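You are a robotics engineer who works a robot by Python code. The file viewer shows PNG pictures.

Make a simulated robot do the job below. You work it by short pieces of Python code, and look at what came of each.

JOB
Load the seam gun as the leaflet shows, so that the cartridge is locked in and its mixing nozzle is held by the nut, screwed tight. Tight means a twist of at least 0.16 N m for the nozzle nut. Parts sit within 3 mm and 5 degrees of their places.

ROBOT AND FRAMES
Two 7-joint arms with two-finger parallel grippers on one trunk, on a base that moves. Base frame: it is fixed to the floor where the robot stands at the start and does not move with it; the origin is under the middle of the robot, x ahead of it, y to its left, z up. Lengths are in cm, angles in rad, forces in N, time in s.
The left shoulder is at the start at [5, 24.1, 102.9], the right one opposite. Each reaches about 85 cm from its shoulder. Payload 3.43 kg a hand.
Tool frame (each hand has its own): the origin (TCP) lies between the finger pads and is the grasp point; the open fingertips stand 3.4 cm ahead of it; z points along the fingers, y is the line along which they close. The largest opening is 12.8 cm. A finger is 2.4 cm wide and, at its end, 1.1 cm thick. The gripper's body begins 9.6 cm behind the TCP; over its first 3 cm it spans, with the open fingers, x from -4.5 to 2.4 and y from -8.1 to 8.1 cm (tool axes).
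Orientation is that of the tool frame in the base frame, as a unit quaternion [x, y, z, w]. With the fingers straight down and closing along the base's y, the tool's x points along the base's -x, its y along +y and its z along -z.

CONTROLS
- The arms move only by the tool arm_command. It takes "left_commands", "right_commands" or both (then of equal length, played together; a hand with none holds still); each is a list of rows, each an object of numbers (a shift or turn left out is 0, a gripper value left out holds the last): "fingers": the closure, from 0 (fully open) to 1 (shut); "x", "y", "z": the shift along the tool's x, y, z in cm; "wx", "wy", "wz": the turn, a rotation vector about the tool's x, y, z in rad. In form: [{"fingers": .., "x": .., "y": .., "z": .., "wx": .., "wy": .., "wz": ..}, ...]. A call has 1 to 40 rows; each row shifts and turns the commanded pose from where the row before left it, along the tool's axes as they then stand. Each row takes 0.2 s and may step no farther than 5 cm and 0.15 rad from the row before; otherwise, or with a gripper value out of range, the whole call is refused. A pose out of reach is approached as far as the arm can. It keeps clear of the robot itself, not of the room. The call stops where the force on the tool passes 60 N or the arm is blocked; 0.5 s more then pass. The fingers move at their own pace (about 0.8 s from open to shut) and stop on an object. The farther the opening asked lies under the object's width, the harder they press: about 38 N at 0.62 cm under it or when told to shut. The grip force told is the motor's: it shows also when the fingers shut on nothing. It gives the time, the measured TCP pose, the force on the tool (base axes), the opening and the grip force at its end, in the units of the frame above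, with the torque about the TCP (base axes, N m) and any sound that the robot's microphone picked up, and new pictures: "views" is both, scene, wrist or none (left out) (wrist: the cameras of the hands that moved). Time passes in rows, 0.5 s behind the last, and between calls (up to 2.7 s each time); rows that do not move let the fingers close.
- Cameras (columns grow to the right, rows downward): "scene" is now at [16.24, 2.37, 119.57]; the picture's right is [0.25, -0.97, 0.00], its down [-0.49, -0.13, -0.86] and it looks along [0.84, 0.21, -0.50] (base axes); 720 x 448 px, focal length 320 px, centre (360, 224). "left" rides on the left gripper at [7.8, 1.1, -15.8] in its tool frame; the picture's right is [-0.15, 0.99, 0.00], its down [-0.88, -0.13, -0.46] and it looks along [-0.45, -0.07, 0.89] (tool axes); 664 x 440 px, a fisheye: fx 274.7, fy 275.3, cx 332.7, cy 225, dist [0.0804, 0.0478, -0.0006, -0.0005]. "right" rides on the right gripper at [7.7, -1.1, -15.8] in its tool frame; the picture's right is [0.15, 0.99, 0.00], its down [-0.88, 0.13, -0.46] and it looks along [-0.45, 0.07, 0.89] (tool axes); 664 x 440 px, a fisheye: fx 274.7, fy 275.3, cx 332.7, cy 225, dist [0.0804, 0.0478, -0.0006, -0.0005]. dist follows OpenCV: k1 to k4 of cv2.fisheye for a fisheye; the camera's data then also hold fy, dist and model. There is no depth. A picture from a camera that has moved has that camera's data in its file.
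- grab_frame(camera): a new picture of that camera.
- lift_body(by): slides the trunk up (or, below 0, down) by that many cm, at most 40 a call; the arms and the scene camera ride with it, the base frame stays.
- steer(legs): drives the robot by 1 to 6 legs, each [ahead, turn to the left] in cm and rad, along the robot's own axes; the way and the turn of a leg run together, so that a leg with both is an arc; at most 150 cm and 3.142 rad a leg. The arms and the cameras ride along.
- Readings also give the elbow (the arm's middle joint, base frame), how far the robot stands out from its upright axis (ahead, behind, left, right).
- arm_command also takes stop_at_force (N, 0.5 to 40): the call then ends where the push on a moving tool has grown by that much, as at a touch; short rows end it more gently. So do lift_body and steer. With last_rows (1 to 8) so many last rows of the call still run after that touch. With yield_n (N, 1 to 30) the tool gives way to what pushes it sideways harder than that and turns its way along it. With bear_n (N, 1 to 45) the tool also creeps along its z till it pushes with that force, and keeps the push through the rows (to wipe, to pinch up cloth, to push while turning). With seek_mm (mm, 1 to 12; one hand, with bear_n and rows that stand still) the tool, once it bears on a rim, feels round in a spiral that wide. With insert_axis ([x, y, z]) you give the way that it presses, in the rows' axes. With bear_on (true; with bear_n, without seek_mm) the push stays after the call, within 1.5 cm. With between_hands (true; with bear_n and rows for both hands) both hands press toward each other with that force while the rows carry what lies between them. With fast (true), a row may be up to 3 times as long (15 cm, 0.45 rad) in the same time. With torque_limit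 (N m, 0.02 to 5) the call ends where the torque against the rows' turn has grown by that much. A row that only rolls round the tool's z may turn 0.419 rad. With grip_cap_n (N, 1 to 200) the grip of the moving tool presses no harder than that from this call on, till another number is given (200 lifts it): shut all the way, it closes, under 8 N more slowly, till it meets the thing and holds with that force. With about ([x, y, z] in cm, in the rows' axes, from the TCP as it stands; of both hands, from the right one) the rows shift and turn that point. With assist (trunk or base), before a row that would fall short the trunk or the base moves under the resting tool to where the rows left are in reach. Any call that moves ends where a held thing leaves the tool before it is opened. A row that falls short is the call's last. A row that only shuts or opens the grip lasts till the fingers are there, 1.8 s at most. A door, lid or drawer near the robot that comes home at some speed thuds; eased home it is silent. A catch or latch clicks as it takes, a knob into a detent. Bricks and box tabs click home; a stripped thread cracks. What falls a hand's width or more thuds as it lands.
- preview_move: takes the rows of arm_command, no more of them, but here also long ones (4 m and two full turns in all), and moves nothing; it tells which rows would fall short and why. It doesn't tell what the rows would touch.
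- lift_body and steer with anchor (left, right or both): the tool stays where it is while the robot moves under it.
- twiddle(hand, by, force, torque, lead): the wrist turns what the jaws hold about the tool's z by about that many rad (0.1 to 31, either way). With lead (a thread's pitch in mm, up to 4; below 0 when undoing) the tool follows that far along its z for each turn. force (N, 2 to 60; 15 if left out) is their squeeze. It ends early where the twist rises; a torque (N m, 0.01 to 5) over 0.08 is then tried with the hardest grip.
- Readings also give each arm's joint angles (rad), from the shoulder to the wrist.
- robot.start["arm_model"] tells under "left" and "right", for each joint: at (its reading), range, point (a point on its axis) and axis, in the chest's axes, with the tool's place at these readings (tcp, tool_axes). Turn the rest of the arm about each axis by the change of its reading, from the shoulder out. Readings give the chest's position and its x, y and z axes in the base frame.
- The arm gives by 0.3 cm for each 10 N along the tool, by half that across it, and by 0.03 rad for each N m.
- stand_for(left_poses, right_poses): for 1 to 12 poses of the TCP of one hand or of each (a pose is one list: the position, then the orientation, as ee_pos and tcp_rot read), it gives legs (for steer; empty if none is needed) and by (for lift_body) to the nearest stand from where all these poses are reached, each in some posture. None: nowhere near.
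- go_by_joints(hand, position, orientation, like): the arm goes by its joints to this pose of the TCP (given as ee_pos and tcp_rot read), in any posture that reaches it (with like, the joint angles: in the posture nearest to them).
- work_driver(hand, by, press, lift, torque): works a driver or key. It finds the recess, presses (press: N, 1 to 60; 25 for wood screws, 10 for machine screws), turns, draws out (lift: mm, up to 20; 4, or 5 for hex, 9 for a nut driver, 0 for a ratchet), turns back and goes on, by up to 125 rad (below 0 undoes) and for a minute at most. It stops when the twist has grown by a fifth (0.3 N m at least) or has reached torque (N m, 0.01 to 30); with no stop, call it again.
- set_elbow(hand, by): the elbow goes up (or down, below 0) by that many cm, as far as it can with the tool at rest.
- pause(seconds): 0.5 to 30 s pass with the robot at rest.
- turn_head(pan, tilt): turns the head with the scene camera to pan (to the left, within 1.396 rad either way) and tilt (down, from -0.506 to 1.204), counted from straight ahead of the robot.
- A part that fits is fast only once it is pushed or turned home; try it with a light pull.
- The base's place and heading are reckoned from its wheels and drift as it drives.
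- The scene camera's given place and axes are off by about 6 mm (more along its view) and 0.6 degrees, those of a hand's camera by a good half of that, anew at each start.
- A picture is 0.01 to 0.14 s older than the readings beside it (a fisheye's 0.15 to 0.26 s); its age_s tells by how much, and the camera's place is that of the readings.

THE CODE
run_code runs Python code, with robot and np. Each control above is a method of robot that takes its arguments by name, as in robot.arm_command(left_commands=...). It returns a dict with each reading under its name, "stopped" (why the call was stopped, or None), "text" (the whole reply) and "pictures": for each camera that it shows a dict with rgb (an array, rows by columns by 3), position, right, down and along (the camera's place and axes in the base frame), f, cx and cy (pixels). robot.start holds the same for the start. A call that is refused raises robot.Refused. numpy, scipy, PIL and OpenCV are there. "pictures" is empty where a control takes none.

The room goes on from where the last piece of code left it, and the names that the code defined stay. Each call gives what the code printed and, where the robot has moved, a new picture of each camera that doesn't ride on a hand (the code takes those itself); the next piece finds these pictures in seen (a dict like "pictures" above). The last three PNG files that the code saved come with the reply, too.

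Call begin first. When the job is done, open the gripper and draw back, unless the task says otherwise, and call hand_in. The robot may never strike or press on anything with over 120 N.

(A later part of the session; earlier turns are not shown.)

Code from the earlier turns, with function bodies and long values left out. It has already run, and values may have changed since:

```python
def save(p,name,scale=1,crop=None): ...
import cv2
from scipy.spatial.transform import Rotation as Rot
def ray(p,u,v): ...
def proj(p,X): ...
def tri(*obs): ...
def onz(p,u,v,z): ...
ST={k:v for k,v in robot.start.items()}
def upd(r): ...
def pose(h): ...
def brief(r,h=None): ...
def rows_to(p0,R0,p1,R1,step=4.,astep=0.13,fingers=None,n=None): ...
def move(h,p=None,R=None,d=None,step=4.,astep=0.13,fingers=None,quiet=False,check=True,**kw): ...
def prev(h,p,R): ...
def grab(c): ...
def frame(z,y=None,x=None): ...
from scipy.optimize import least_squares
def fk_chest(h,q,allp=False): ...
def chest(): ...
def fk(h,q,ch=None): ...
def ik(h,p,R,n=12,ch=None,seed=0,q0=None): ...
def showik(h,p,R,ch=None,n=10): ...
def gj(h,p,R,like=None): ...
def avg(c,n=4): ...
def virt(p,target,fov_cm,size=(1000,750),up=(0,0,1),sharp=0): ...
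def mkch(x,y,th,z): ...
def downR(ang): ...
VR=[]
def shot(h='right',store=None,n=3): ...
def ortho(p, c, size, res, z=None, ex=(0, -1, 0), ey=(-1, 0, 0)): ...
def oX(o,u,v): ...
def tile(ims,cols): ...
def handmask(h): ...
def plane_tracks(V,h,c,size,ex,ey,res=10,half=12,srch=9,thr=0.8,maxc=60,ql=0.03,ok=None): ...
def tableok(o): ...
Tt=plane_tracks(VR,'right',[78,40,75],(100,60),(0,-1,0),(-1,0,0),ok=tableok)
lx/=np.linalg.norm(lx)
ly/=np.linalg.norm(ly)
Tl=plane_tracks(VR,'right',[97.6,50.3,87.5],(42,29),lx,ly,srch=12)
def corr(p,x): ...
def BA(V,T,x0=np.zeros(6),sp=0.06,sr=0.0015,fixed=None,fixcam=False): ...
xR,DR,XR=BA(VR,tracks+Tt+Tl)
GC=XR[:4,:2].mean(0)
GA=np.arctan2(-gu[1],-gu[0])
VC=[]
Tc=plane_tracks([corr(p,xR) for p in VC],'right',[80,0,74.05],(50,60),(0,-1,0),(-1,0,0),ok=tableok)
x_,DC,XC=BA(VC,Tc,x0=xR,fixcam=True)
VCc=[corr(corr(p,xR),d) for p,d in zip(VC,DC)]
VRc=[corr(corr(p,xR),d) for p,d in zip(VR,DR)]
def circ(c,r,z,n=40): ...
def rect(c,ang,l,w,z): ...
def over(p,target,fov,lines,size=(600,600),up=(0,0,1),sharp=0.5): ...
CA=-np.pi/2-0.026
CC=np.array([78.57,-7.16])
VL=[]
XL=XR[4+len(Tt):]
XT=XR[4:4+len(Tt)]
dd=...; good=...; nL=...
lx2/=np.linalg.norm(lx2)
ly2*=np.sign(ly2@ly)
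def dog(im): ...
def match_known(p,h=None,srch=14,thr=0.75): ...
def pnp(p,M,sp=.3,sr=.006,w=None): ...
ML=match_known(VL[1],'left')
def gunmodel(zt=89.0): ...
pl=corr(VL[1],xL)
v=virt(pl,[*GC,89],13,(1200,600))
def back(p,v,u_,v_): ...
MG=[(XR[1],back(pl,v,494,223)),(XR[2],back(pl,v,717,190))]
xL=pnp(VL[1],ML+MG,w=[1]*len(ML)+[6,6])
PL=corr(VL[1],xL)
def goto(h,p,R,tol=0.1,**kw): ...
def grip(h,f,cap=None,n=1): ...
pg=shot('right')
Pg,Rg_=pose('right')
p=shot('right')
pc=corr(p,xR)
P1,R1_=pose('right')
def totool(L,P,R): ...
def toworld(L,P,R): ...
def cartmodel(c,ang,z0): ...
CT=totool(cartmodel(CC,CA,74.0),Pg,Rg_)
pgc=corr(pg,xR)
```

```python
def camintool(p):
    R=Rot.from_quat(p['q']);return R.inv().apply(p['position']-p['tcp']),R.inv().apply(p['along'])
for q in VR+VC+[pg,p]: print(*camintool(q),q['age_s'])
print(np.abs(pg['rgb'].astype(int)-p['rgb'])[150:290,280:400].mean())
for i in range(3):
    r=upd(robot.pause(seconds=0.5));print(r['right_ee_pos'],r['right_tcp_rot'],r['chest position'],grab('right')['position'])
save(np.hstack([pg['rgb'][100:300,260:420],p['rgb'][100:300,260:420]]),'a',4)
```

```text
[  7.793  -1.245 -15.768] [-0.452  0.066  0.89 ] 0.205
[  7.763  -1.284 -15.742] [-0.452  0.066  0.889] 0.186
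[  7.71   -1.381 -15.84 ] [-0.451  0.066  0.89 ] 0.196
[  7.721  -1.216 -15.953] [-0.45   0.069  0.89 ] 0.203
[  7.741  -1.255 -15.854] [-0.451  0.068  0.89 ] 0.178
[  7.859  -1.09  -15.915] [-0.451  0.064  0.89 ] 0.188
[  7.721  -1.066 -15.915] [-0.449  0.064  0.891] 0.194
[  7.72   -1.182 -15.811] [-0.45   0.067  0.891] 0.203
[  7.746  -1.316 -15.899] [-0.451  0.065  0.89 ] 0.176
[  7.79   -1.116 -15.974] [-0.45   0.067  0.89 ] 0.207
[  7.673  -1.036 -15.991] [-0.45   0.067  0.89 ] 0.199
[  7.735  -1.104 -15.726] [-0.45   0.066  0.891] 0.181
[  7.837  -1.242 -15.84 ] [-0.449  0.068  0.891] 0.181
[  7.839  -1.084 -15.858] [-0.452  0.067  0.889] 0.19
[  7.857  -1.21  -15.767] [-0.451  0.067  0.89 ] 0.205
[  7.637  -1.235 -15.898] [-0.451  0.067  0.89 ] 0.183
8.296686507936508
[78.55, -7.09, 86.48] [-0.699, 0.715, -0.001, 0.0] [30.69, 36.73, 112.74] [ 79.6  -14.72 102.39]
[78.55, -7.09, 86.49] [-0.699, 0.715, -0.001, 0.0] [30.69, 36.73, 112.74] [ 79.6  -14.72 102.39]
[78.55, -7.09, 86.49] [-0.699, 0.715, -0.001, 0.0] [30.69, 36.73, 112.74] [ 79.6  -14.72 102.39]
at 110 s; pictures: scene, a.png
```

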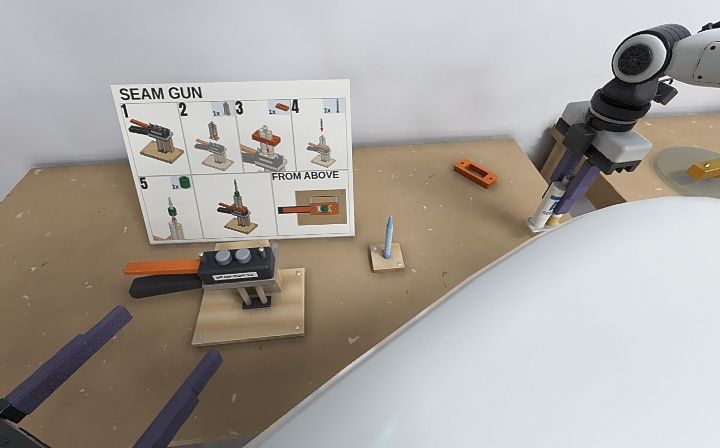

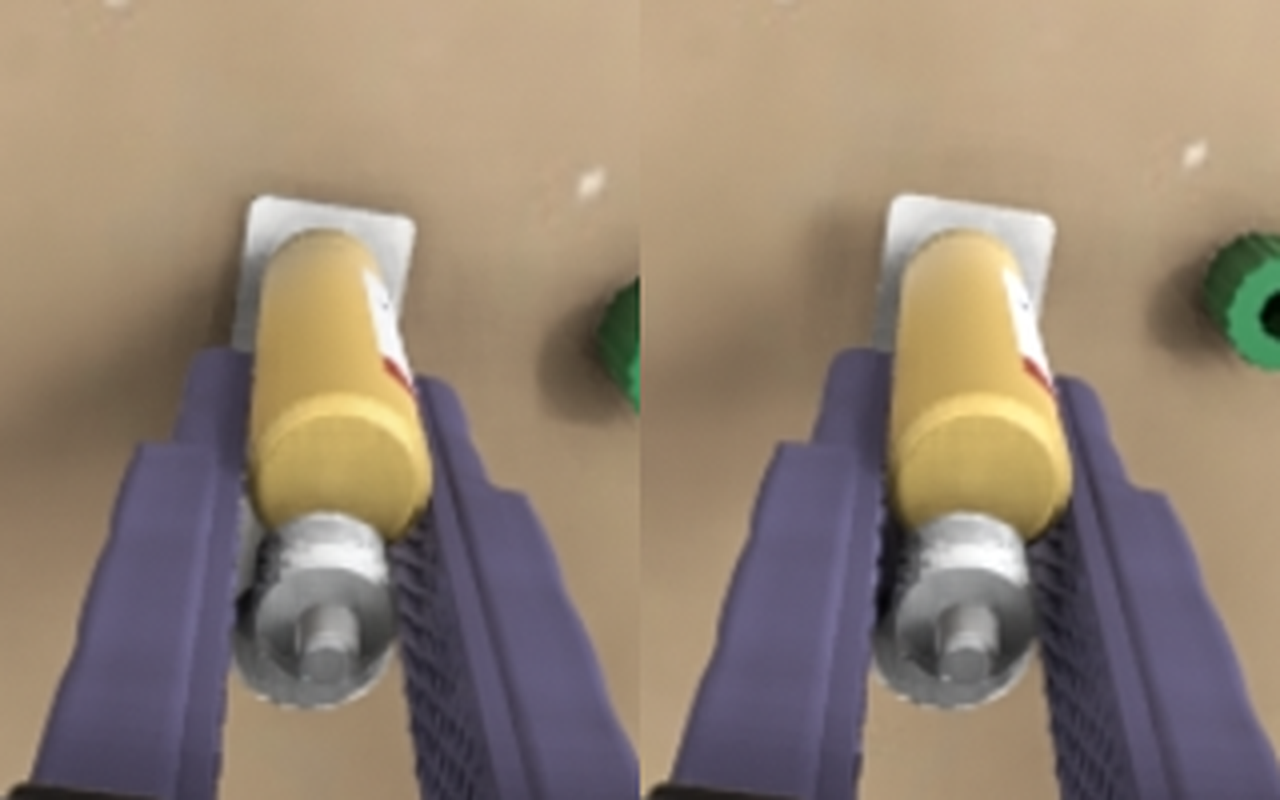

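```python
def camR(p): 
    C=np.stack([p['right'],p['down'],p['along']],1);U,_,Vt=np.linalg.svd(C);return Rot.from_matrix(U@Vt)
allv=VR+VC+[pg,p]
tN=np.mean([camintool(q)[0] for q in allv],0);RN=Rot.concatenate([Rot.from_quat(q['q']).inv()*camR(q) for q in allv]).mean()
tC=tN+RN.apply(xR[:3]);RC=RN*Rot.from_rotvec(xR[3:]);print(tN,tC)
def cam_from_tcp(p,P,R):
    q=dict(p);q['position']=P+R.apply(tC);q['right'],q['down'],q['along']=(R*RC).as_matrix().T;return q
def tcp_from_cam(q):
    R=camR(q)*RC.inv();return q['position']-R.apply(tC),R
def fuse(p):
    P1,R1=tcp_from_cam(corr(p,xR));P2,R2=p['tcp'],Rot.from_quat(p['q'])
    return cam_from_tcp(p,(P1+P2)/2,Rot.concatenate([R1,R2]).mean())
DB=[(X,[VRc[i] for i in t],lx2,ly2) for X,t,g in zip(XL,Tl,good) if g]+[(X,[VRc[i] for i in t],(0,-1,0),(-1,0,0)) for X,t in zip(XT,Tt) if abs(X[2]-74.05)<.2]+[(X,[VCc[i] for i in t],(0,-1,0),(-1,0,0)) for X,t in zip(XC,Tc) if abs(X[2]-74.0)<.15]
def match_known(p,hm=None,srch=6,thr=0.8):
    out=[]
    for X,vs,ex,ey in DB:
        uv=proj(p,X)
        if not(8<uv[0]<p['rgb'].shape[1]-8 and 8<uv[1]<p['rgb'].shape[0]-8): continue
        if hm is not None and not hm[int(uv[1]),int(uv[0])]: continue
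        ref=min(vs,key=lambda v:np.linalg.norm(v['position']-p['position']))
        a=dog(ortho(ref,X,(6,6),10,ex=ex,ey=ey)['rgb'])[18:43,18:43];ob=ortho(p,X,(8,8),10,ex=ex,ey=ey);b=dog(ob['rgb'])[28-srch:53+srch,28-srch:53+srch]
        s=cv2.matchTemplate(b,a,cv2.TM_CCOEFF_NORMED);y,x=np.unravel_index(s.argmax(),s.shape)
        if s[y,x]<thr or x in(0,2*srch) or y in(0,2*srch): continue
        dx=0.5*(s[y,x-1]-s[y,x+1])/(s[y,x-1]-2*s[y,x]+s[y,x+1]);dy=0.5*(s[y-1,x]-s[y+1,x])/(s[y-1,x]-2*s[y,x]+s[y+1,x])
        out.append((X,proj(p,oX(ob,40+x-srch+dx,40+y-srch+dy))))
    return out
def reg(p):
    q=fuse(p);M=match_known(q)
    if len(M)>=4: q=corr(q,pnp(q,M,sp=.06,sr=.0012))
    P,R=tcp_from_cam(q);q['P']=P;q['R']=R
    X=R.as_matrix();print('  true tcp',P,'yaw %.4f'%np.arctan2(X[1,0],X[0,0]),'z',X[:,2]*100,'read',p['tcp']);return q
qg=reg(pg)
CT=totool(cartmodel(CC,CA,74.0),qg['P'],qg['R']);cb=qg['R'].inv().apply(np.r_[CC,74.0]-qg['P']);print('base in tool',cb)
save(over(qg,qg['P']+[0,0,-3],9,toworld(CT,qg['P'],qg['R']),(700,1000),up=-qg['down']),'a')
r=move('right',[78,-5,104],downR(CA),quiet=True)
r=move('right',[*GC,104],downR(GA),quiet=True)
r=goto('right',np.array([*GC,100.8]),downR(GA),step=1.5)
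q=reg(shot('right'))
def both(q,lines,z=91,fov=14,name='b'):
    l=avg('left');l.update({k:PL[k] for k in('position','right','down','along')});xx=pnp(l,match_known(l),sp=.05,sr=.002);l=corr(l,xx)
    save(np.hstack([over(q,[*GC,z],fov*.8,lines,(600,800),up=-q['down'])['rgb'],over(l,[*GC,z],fov,lines,(900,800))['rgb']]),name);return l
l=both(q,[(L,(0,255,0)) for L in gunmodel(89.1)]+toworld(CT,q['P'],q['R']))
```

```text
[  7.759  -1.191 -15.859] [  7.86   -1.57  -15.575]
11 pts med 0.07397976722076294 [ 0.009 -0.06   0.017] [0.026 0.005 0.05 ]
  true tcp [78.515 -7.137 82.532] yaw -1.5942 z [   0.041   -0.157 -100.   ] read [78.52 -7.04 82.62]
base in tool [ 0.008 -0.051  8.532]
right pos [74.13, 49.65, 100.86] q [-0.667, 0.745, -0.001, -0.001] F [-0.3, 0.3, -0.9] M [0.02, -0.01, 0.0] w 2.48 g 29.7
 t 116.7 {"right joints allow a turn about the tool's z of": [2.793, -3.142]}
109 pts med 0.054702359198074646 [-0.036 -0.006 -0.033] [-0.086 -0.1    0.079]
  true tcp [ 74.125  49.632 100.894] yaw -1.6828 z [   0.059   -0.118 -100.   ] read [ 74.13  49.65 100.87]
54 pts med 0.13357001202464858 [ 0.03   0.021 -0.024] [ 0.023 -0.014  0.059]
at 117 s; pictures: scene, a.png, b.png
```

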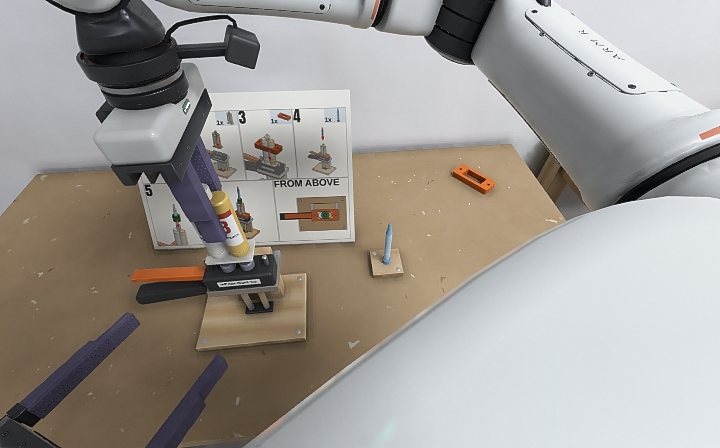

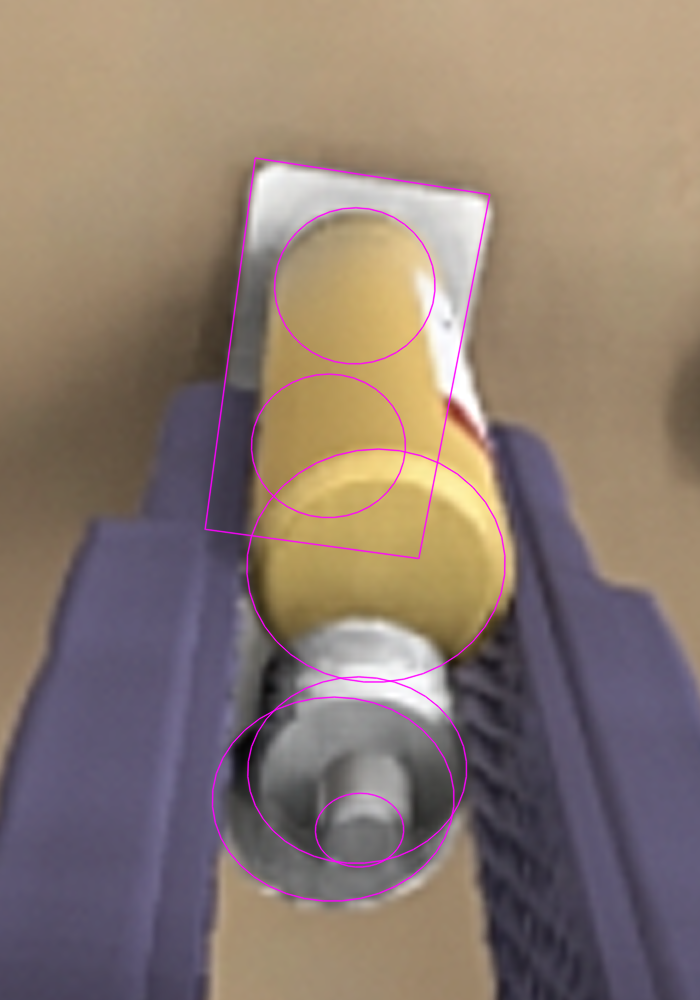

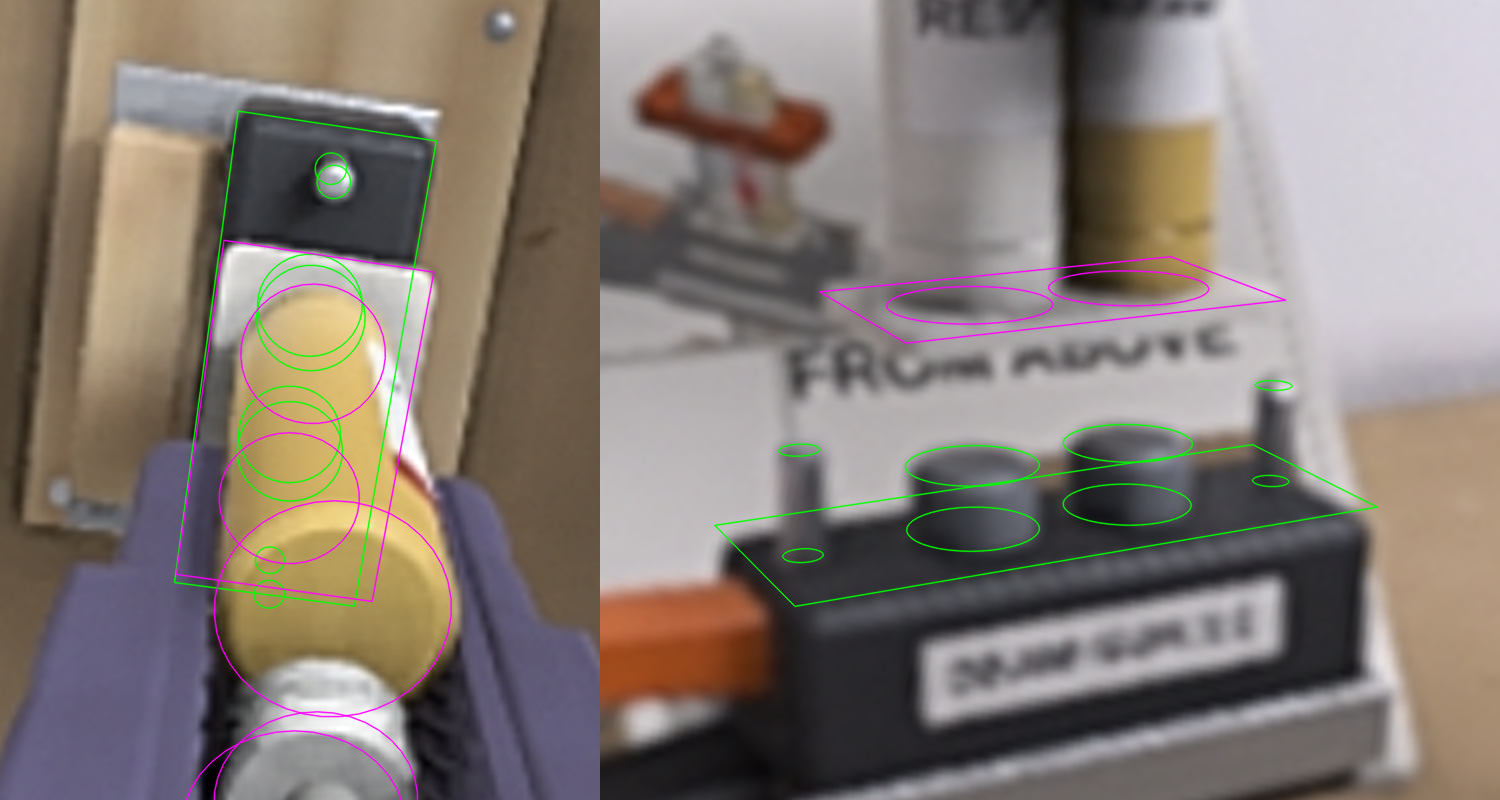

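```python
def shift(h,d,n=None,step=0.3,quiet=False,extra=0,**kw):
    p0,R0=pose(h);d=np.array(d,float)
    if n is None: n=max(1,int(np.ceil(np.linalg.norm(d)/step)))
    s=R0.inv().apply(d/n);rows=[dict(x=float(s[0]),y=float(s[1]),z=float(s[2])) for i in range(n)]+[dict(x=0.)]*extra
    r=upd(robot.arm_command(**{h+'_commands':rows},**kw))
    if not quiet: brief(r,h)
    return r
r=shift('right',[0.04,-0.01,-1.8],stop_at_force=4)
q=reg(shot('right'))
d=GC-q['P'][:2];print(d)
r=shift('right',[d[0],d[1],0],n=1) if np.linalg.norm(d)>0.05 else r
r=shift('right',[0,0,-1.9],step=0.12,stop_at_force=5)
q=reg(shot('right'));brief(ST,'right') if False else print(ST['right_wrist_force'],ST['right_moment'])
l=both(q,[(L,(0,255,0)) for L in gunmodel(89.1)[-1:]]+toworld(CT,q['P'],q['R'])[:1])
```

```text
right pos [74.13, 49.55, 98.9] q [-0.667, 0.745, -0.001, -0.001] F [-0.2, 0.3, -0.2] M [0.0, 0.0, 0.02] w 2.48 g 29.5
 t 119.0 {"right joints allow a turn about the tool's z of": [2.793, -3.142]}
105 pts med 0.06375168372889561 [ 0.014  0.026 -0.054] [-0.084 -0.076  0.011]
  true tcp [74.14  49.538 98.979] yaw -1.6828 z [   0.064   -0.094 -100.   ] read [74.13 49.55 98.91]
[0.029 0.081]
right pos [74.24, 49.57, 98.89] q [-0.667, 0.745, -0.001, -0.001] F [0.2, 0.4, -1.7] M [-0.02, 0.01, -0.01] w 2.48 g 29.9
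 t 119.9 {"right joints allow a turn about the tool's z of": [2.793, -3.142]}
right pos [74.13, 49.61, 97.45] q [-0.668, 0.744, 0.001, -0.001] F [-1.0, 0.8, 0.3] M [0.01, 0.08, -0.03] w 2.48 g 29.8
 t 123.4 {'stopped': "stopped in row 15 (right hand): the force on the tool changed by as much as was asked; the commanded pose now lies on the row's line, as far along as the tool got", "right joints allow a turn about the tool's z of": [2.793, -3.142], 'stopped in row 15 (right hand)': "the force on the tool changed by as much as was asked; the commanded pose now lies on the row's line, as far along as the tool got"}
104 pts med 0.06508445742497315 [ 0.009  0.004 -0.108] [-0.048 -0.143 -0.01 ]
  true tcp [74.199 49.573 97.546] yaw -1.6803 z [  -0.027   -0.027 -100.   ] read [74.12 49.61 97.44]
[-0.7, 0.5, -0.4] [0.0, 0.0, -0.01]
53 pts med 0.1294381867261336 [ 0.039  0.011 -0.019] [ 0.036 -0.019  0.043]
at 124 s; pictures: scene, b.png
```

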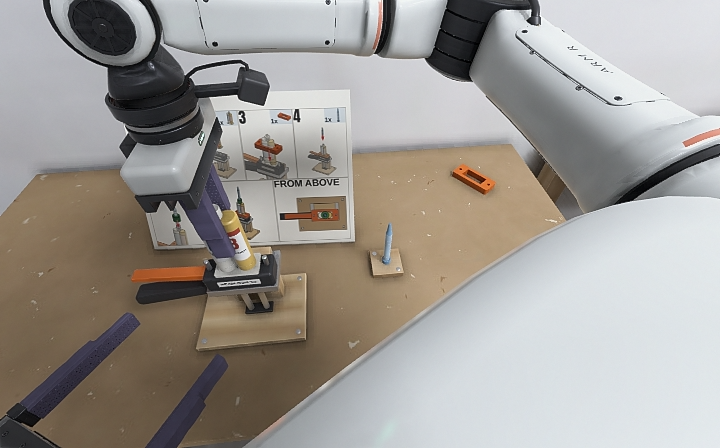

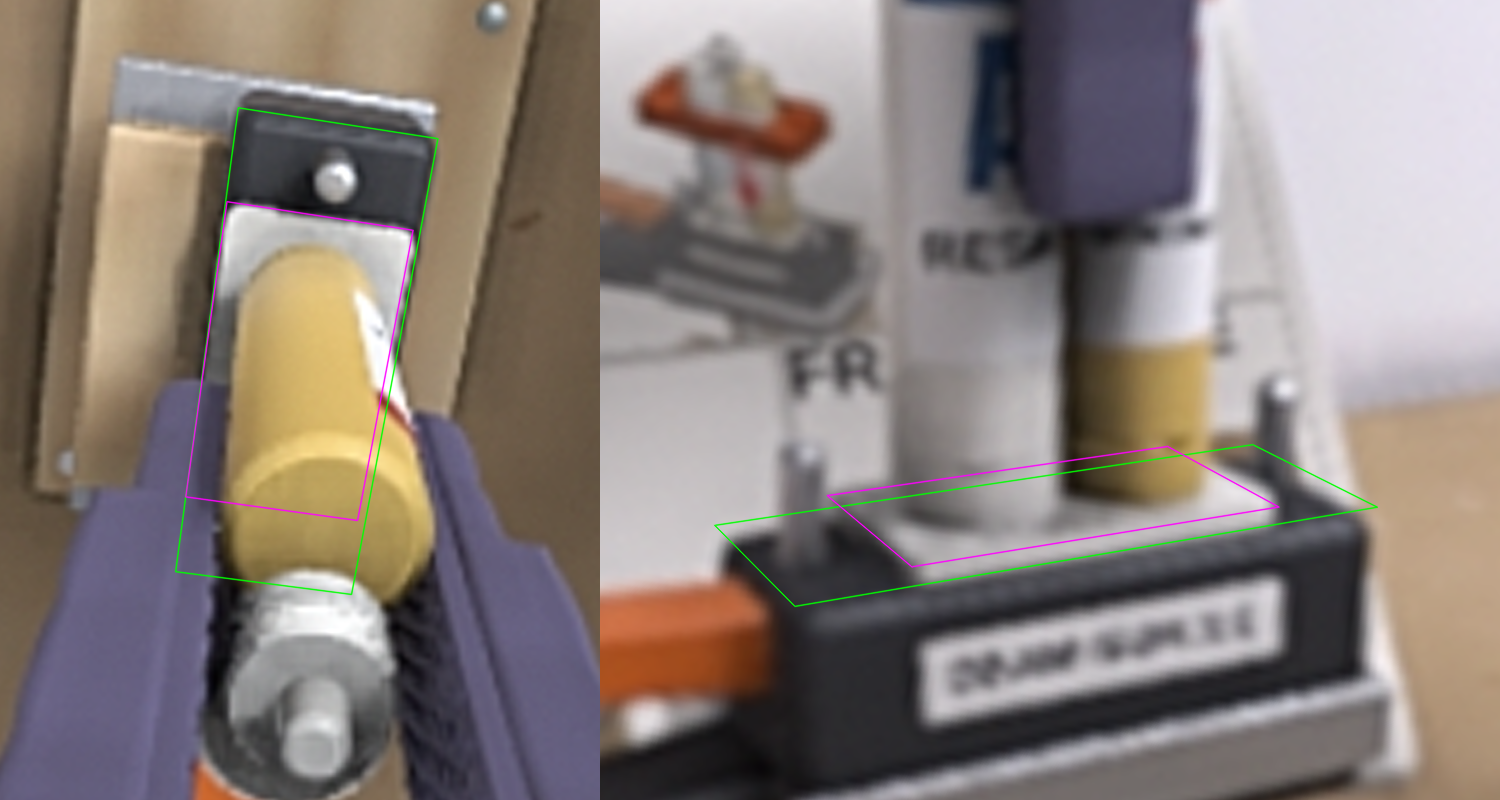

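```python
r=upd(robot.arm_command(right_commands=[dict(x=0.)]*8,bear_n=12));brief(r,'right')
r=grip('right',0.55)
r=shift('right',[0,0,9],step=1.5)
q=reg(shot('right'))
l=both(q,cartmodel(GC,GA,89.0),z=95,fov=18)
```

```text
right pos [74.11, 49.61, 97.44] q [-0.668, 0.744, -0.001, 0.0] F [-1.7, -2.0, 13.0] M [-0.06, 0.25, -0.01] w 2.48 g 29.7
 t 125.6 {"right joints allow a turn about the tool's z of": [2.793, -3.142]}
right pos [74.22, 49.57, 97.41] q [-0.668, 0.744, 0.001, -0.002] F [-0.9, 0.1, 0.3] M [0.04, 0.0, -0.02] w 5.78 g 0.0
 t 126.8 {"right joints allow a turn about the tool's z of": [2.793, -3.142]}
right pos [74.13, 49.73, 106.05] q [-0.668, 0.745, -0.002, 0.001] F [-0.3, -0.2, -0.9] M [-0.03, 0.0, 0.0] w 5.78 g 0.1
 t 128.5 {"right joints allow a turn about the tool's z of": [3.316, -3.142]}
112 pts med 0.04556975712662848 [ 0.065 -0.014 -0.042] [-0.078 -0.031 -0.075]
  true tcp [ 74.064  49.669 106.013] yaw -1.6787 z [  0.562  -0.097 -99.998] read [ 74.13  49.73 106.03]
54 pts med 0.12731953123650896 [ 0.031  0.024 -0.029] [ 0.024 -0.017  0.067]
at 129 s; pictures: scene, b.png
```

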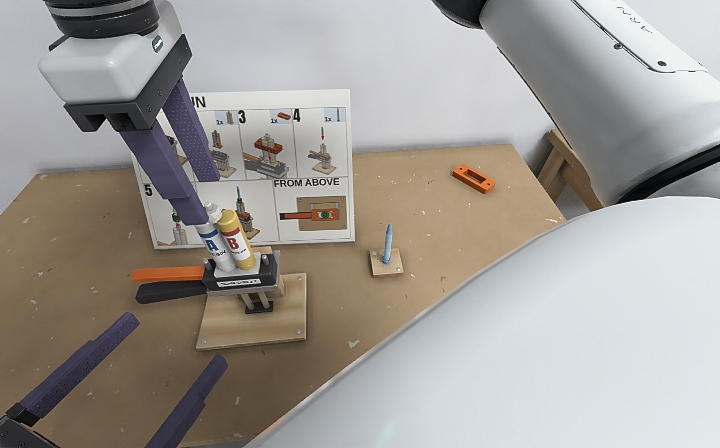

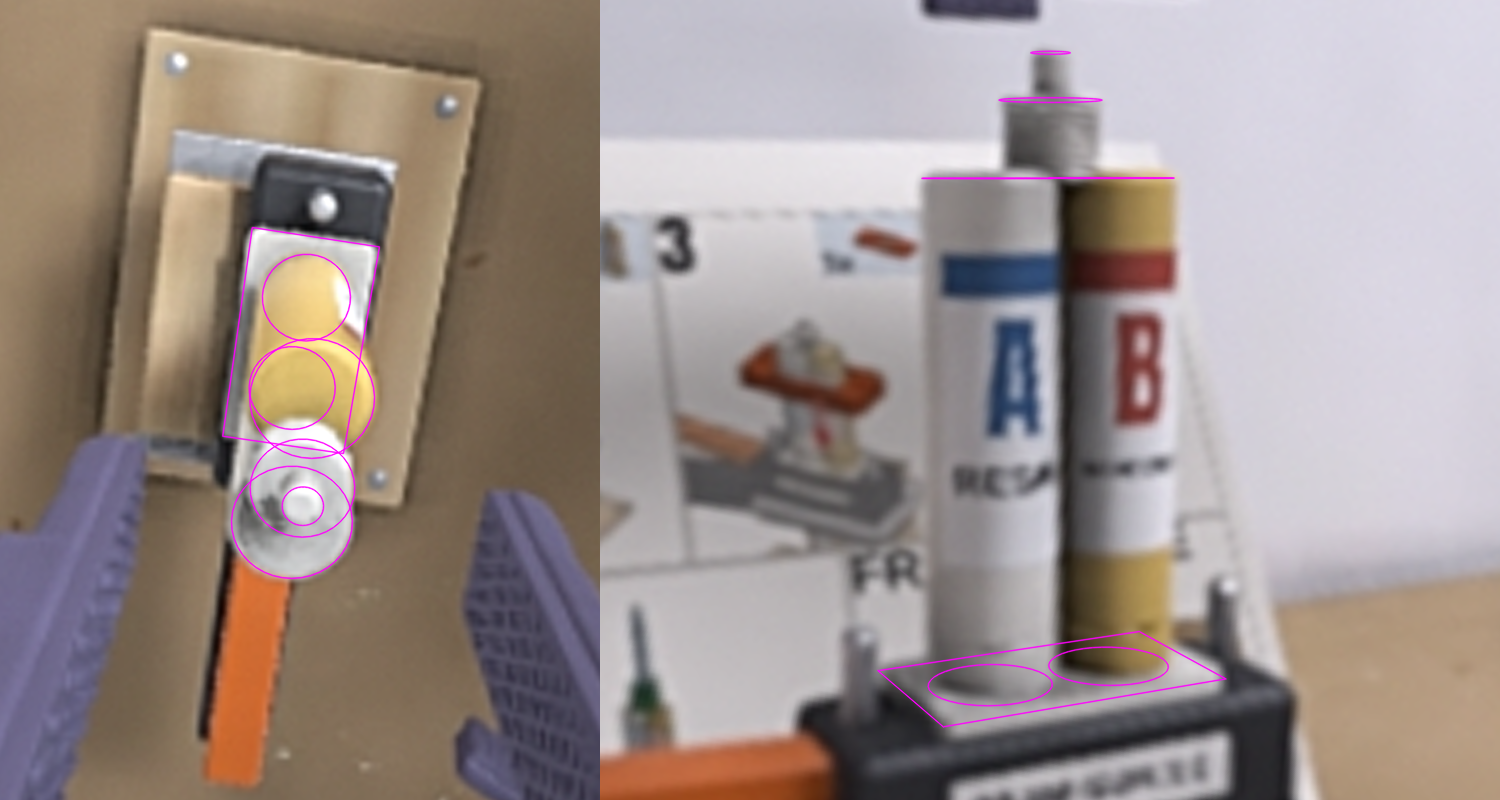

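```python
r=move('right',[76,35,106],downR(GA),quiet=True)
r=move('right',[85,5,100],downR(-2.0),quiet=True)
VP=[]
poses=[([96,-2,88],downR(-2.42)),([96,-1,86],frame([0.3,0.3,-0.9],x=[-.75,-.66,0])),([97,-3,86],frame([0.35,-0.25,-0.9],x=[-.8,.3,0])),([98,-2.5,85],downR(-2.42))]
for P,R in poses:
    prev('right',P,R)
    r=move('right',P,R,quiet=True)
    print(r['stopped'],r['right_ee_pos'],r['right_joint angles'],r['right_elbow'],r['chest position'])
    shot('right',VP)
VPf=[fuse(p) for p in VP]
Tp=plane_tracks(VPf,'right',[92,0,74.0],(40,40),(0,-1,0),(-1,0,0),ok=tableok);print(len(Tp))
VPc=[reg(p) for p in VP]
OP=[ortho(p,[98,-2.5,75.4],(14,14),45) for p in VPc]
save(tile(list(OP),2),'a')
```

```text
every row is in reach
None [96.21, -1.82, 87.77] [1.449, 1.321, -1.532, 1.084, 1.583, -1.487, -0.525] [66.56, -5.94, 113.69] [30.5, 36.66, 114.97]
every row is in reach
None [95.79, -0.97, 86.07] [1.283, 1.59, -1.538, 1.319, 1.944, -0.986, -0.681] [59.67, -10.34, 114.46] [30.52, 36.66, 114.97]
every row is in reach
None [97.05, -3.17, 86.15] [1.234, 1.504, -1.449, 1.555, 1.124, -1.176, 0.953] [61.68, -9.13, 113.82] [30.53, 36.65, 114.97]
every row is in reach
None [98.0, -2.43, 85.14] [1.335, 1.232, -1.449, 0.92, 1.567, -1.443, -0.6] [68.1, -3.96, 112.36] [30.48, 36.64, 115.12]
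13
34 pts med 0.12877633644689723 [0.003 0.036 0.024] [ 0.035 -0.107  0.03 ]
  true tcp [96.217 -1.842 87.737] yaw -2.4207 z [  0.387  -0.132 -99.999] read [96.24 -1.78 87.73]
19 pts med 0.16887562308284032 [-0.038  0.036  0.036] [-0.039 -0.103  0.06 ]
  true tcp [95.93  -1.028 86.118] yaw -2.4393 z [ 29.996  29.81  -90.618] read [95.78 -1.   86.04]
7 pts med 0.15808883045488642 [0.005 0.054 0.079] [-0.048  0.013  0.095]
  true tcp [97.188 -3.122 86.178] yaw 2.8370 z [ 35.447 -24.353 -90.28 ] read [97.05 -3.14 86.14]
27 pts med 0.10651891897015275 [0.014 0.015 0.108] [-0.01  -0.102  0.059]
  true tcp [98.095 -2.382 85.004] yaw -2.4243 z [  0.117  -0.522 -99.999] read [98.02 -2.44 85.13]
at 141 s; pictures: scene, a.png
```

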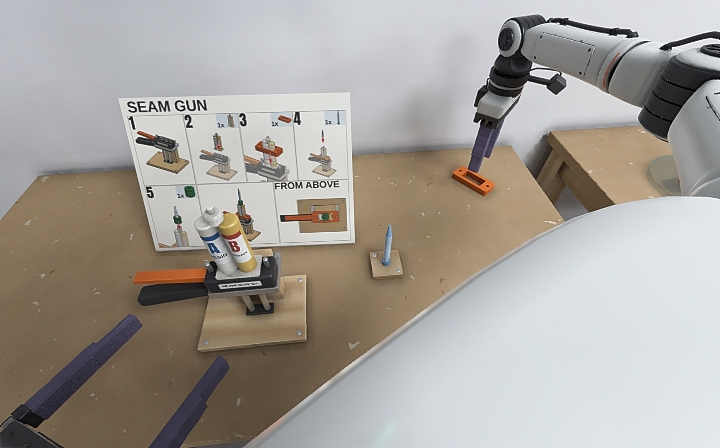

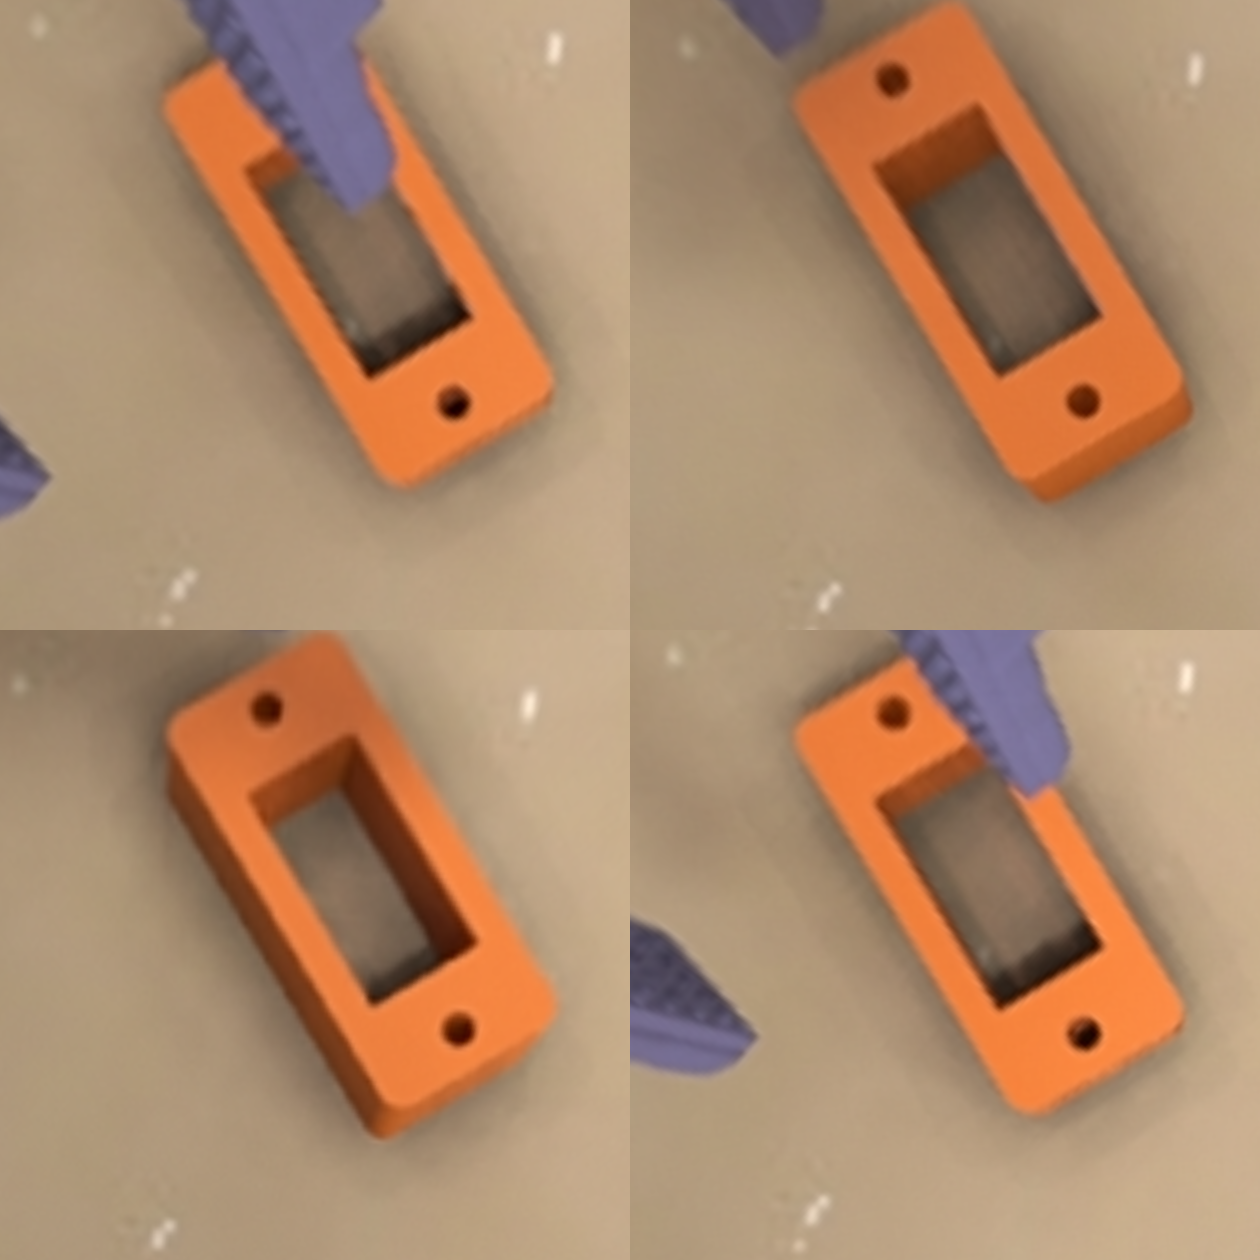

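```python
def triO(V,O,pts,W,H): return tri(*[(V[i],*proj(V[i],oX(O[i],u%W,v%H))) for i,(u,v) in pts.items()])
F={'hn':{0:(454,403),1:(1084,402),2:(459,1029),3:(1085,1033)},'hf':{1:(892,79),2:(267,709),3:(893,713)},
'w1':{0:(370,379),1:(1000,378),2:(373,1005),3:(1000,1011)},'w2':{0:(473,317),1:(1103,316),2:(477,943),3:(1104,946)},
'w3':{0:(244,170),1:(873,166),2:(248,797),3:(874,801)},'w4':{1:(979,102),2:(355,733)}}
FP={k:triO(VPc,OP,v,630,630) for k,v in F.items()}
for k,v in FP.items(): print(k,v)
FP={k:v[0] for k,v in FP.items()}
PC=np.mean([FP[k] for k in FP],0);d=FP['hn']-FP['hf']+FP['w1']-FP['w3']+FP['w2']-FP['w4'];PA=np.arctan2(d[1],d[0]);print(PC,PA,np.linalg.norm(FP['hn']-FP['hf']),np.linalg.norm(FP['w1']-FP['w3']),np.linalg.norm(FP['w1']-FP['w2']))
def platemodel(c,ang,z0,t=1.6):
    u=np.array([np.cos(ang),np.sin(ang)]);c=np.array(c[:2])
    return [rect(c,ang,10.6,4.2,z0+t),rect(c,ang,5.4,2.66,z0+t),circ(c+4.1*u,.37,z0+t),circ(c-4.1*u,.37,z0+t),rect(c,ang,10.6,4.2,z0)]
save(tile([over(p,PC,14,platemodel(PC,PA,74.0),up=-p['down']) for p in VPc],2),'a')
```

```text
hn (array([96.013, -5.628, 75.588]), [0.02, 0.03, 0.02, 0.01])
hf (array([103.083,  -1.409,  75.595]), [0.01, 0.01, 0.01])
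w1 (array([96.537, -3.758, 75.571]), [0.01, 0.03, 0.03, 0.03])
w2 (array([97.931, -6.041, 75.545]), [0.02, 0.03, 0.02, 0.02])
w3 (array([101.148,  -0.988,  75.603]), [0.01, 0.03, 0.01, 0.01])
w4 (array([102.555,  -3.343,  75.611]), [0.02, 0.02])
[99.545 -3.528 75.586] -2.60553453241841 8.23360521362453 5.378915476461242 2.675458798332139
at 141 s; pictures: a.png
```

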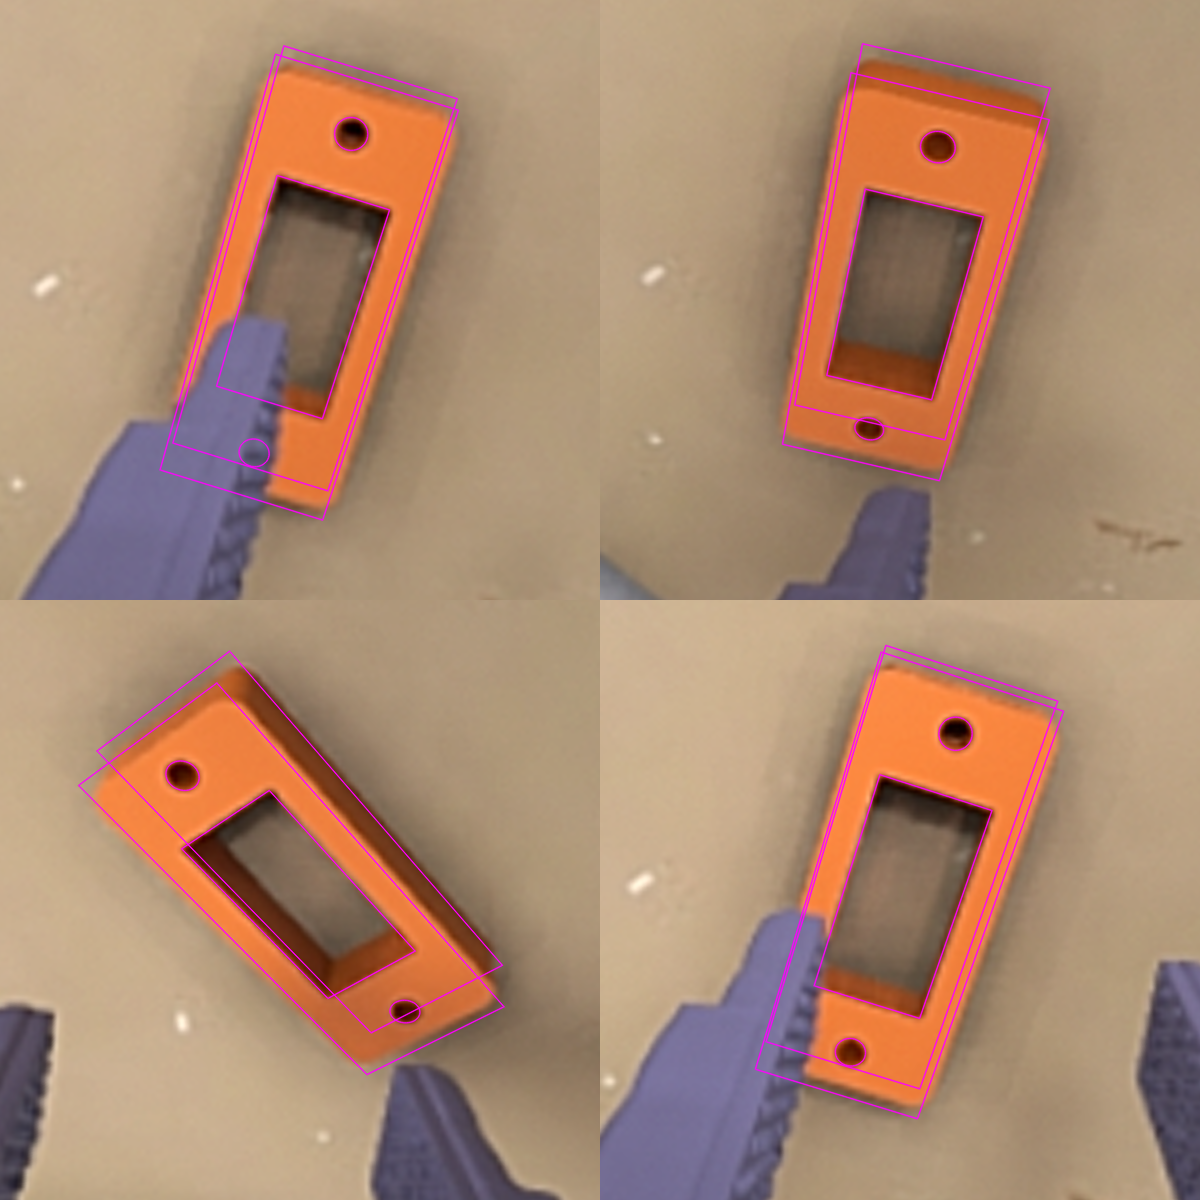

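```python
def platemodel(c,ang,z0,t=1.58):
    u=np.array([np.cos(ang),np.sin(ang)]);c=np.array(c[:2])
    return [rect(c,ang,10.0,4.2,z0+t),rect(c,ang,5.4,2.67,z0+t),circ(c+4.11*u,.37,z0+t),circ(c-4.11*u,.37,z0+t),rect(c,ang,10.0,4.2,z0)]
prev('right',[*PC[:2],77.8],downR(PA))
r=goto('right',np.array([*PC[:2],81.]),downR(PA),fingers=0.5,step=2)
q=reg(shot('right'))
d=np.r_[PC[:2],77.85]-q['P']
r=shift('right',d,step=0.4,stop_at_force=4)
q=reg(shot('right'));print(ST['right_joint angles'],ST['chest position'])
save(over(q,PC,14,platemodel(PC,PA,74.0),(800,800),up=-q['down']),'a')
```

```text
every row is in reach
right pos [99.44, -3.41, 80.9] q [-0.266, 0.964, -0.001, 0.002] F [0.3, 0.6, 0.1] M [0.05, 0.03, 0.01] w 6.41 g 0.0
 t 143.4 {"right joints allow a turn about the tool's z of": [3.491, -2.443]}
13 pts med 0.1480404848814771 [-0.12   0.027  0.164] [-0.108 -0.075  0.022]
  true tcp [99.606 -3.489 80.805] yaw -2.6028 z [  0.507  -0.142 -99.999] read [99.45 -3.4  80.91]
right pos [99.4, -3.45, 77.88] q [-0.266, 0.964, -0.001, 0.002] F [0.3, 0.0, -0.2] M [-0.04, 0.02, -0.01] w 6.41 g 0.0
 t 145.9 {"right joints allow a turn about the tool's z of": [3.491, -2.443]}
9 pts med 0.16817876649676577 [-0.071  0.05   0.085] [-0.039 -0.04   0.023]
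  true tcp [99.599 -3.478 77.836] yaw -2.6030 z [  0.503  -0.119 -99.999] read [99.4  -3.43 77.89]
[1.185, 1.072, -1.421, 0.618, 1.62, -1.307, -0.578] [30.49, 36.64, 115.12]
at 146 s; pictures: scene, a.png
```

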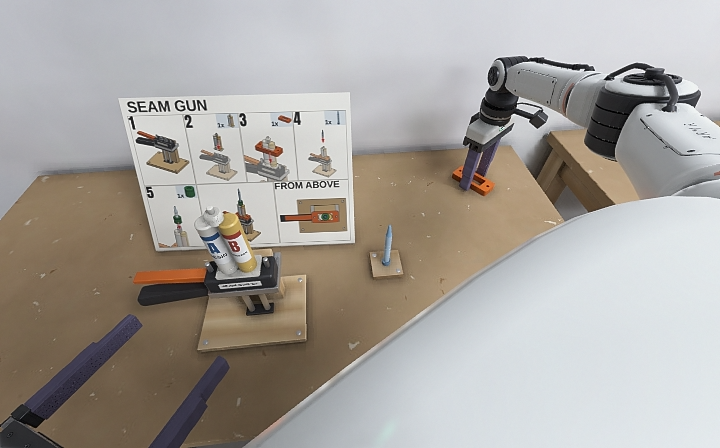

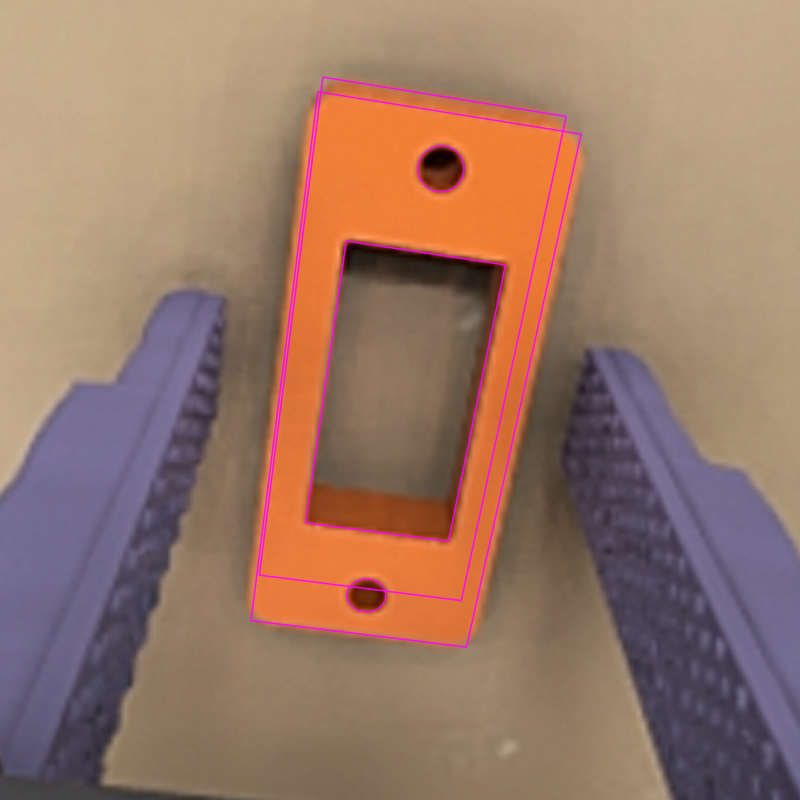

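```python
r=grip('right',0.62)
r=grip('right',1.0,38,n=3)
qg=reg(shot('right'))
r=shift('right',[0,0,5],step=1)
p=shot('right');q=cam_from_tcp(p,qg['P'],qg['R'])
save(np.hstack([over(a,PC,11,platemodel(PC,PA,74.0),(700,900),up=-a['down'])['rgb'] for a in(qg,q)]),'a')
```

```text
right pos [99.4, -3.43, 77.9] q [-0.266, 0.964, -0.001, 0.002] F [0.2, -0.1, 0.4] M [0.0, 0.0, 0.01] w 4.9 g 0.0
 t 147.1 {"right joints allow a turn about the tool's z of": [3.491, -2.443]}
right pos [99.41, -3.44, 77.89] q [-0.266, 0.964, -0.001, 0.002] F [0.1, -0.6, 0.5] M [0.04, 0.0, 0.01] w 4.28 g 38.6
 t 148.1 {"right joints allow a turn about the tool's z of": [3.491, -2.443]}
9 pts med 0.21714694285236646 [-0.068  0.052  0.086] [-0.041 -0.036  0.015]
  true tcp [99.604 -3.476 77.838] yaw -2.6027 z [  0.514  -0.11  -99.999] read [99.41 -3.44 77.89]
right pos [99.4, -3.43, 82.97] q [-0.266, 0.964, -0.002, 0.002] F [0.2, -1.0, 0.5] M [0.02, -0.02, -0.02] w 4.28 g 37.8
 t 150.0 {"right joints allow a turn about the tool's z of": [3.491, -2.443]}
at 151 s; pictures: scene, a.png
```

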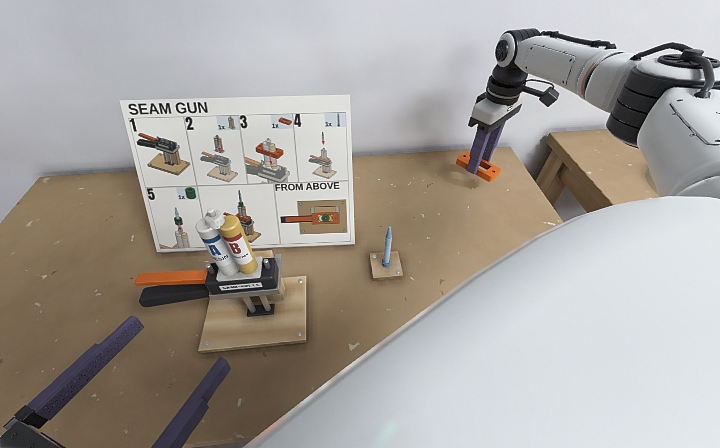

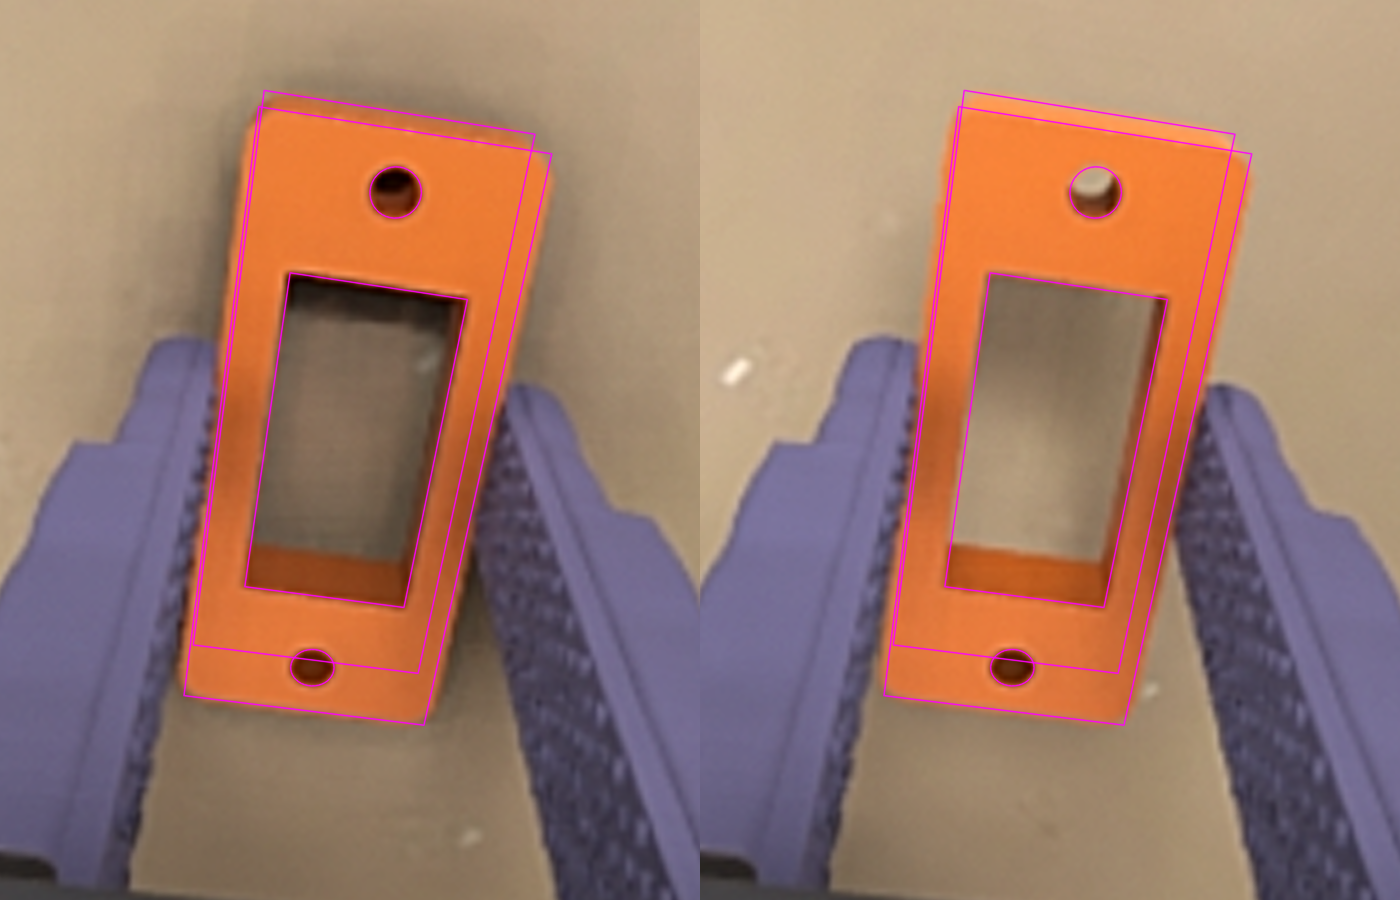

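```python
PT=totool(platemodel(PC,PA,74.0),qg['P'],qg['R'])
pb=qg['R'].inv().apply(np.r_[PC[:2],74.0]-qg['P']);Rtp=qg['R'].inv()*downR(PA);print(pb,Rtp.as_rotvec())
def toolfor(c,ang,z,pb=pb,Rtp=Rtp):
    R=downR(ang)*Rtp.inv();return np.r_[c[:2],z]-R.apply(pb),R
r=move('right',[84,8,100],downR(-2.1))
r=upd(robot.lift_body(by=6,anchor='left'));brief(r);print(r['chest position'],r['trunk travel left (down, up)'])
P,R=toolfor(GC,GA,104.5)
r=move('right',[76,32,P[2]],R,quiet=True)
prev('right',P,R)
```

```text
[0.092 0.    3.838] [-0.004  0.004  0.003]
right pos [84.18, 7.71, 100.28] q [-0.499, 0.867, 0.001, -0.002] F [0.5, -0.6, -0.8] M [-0.02, 0.02, -0.01] w 4.28 g 37.9
 t 152.4 {"right joints allow a turn about the tool's z of": [3.316, -2.618]}
left pos [61.69, 58.55, 89.77] q [0.715, -0.22, 0.634, 0.196] F [0.1, 0.1, 0.2] M [0.02, 0.01, 0.01] w 12.8 g 0.0
right pos [84.24, 7.8, 106.13] q [-0.499, 0.867, 0.001, -0.002] F [0.7, 0.6, 0.8] M [-0.02, -0.02, -0.01] w 4.28 g 38.4
 t 154.0 {}
[30.5, 36.65, 120.98] [-38.0, 2.1]
every row is in reach
at 156 s; pictures: scene
```

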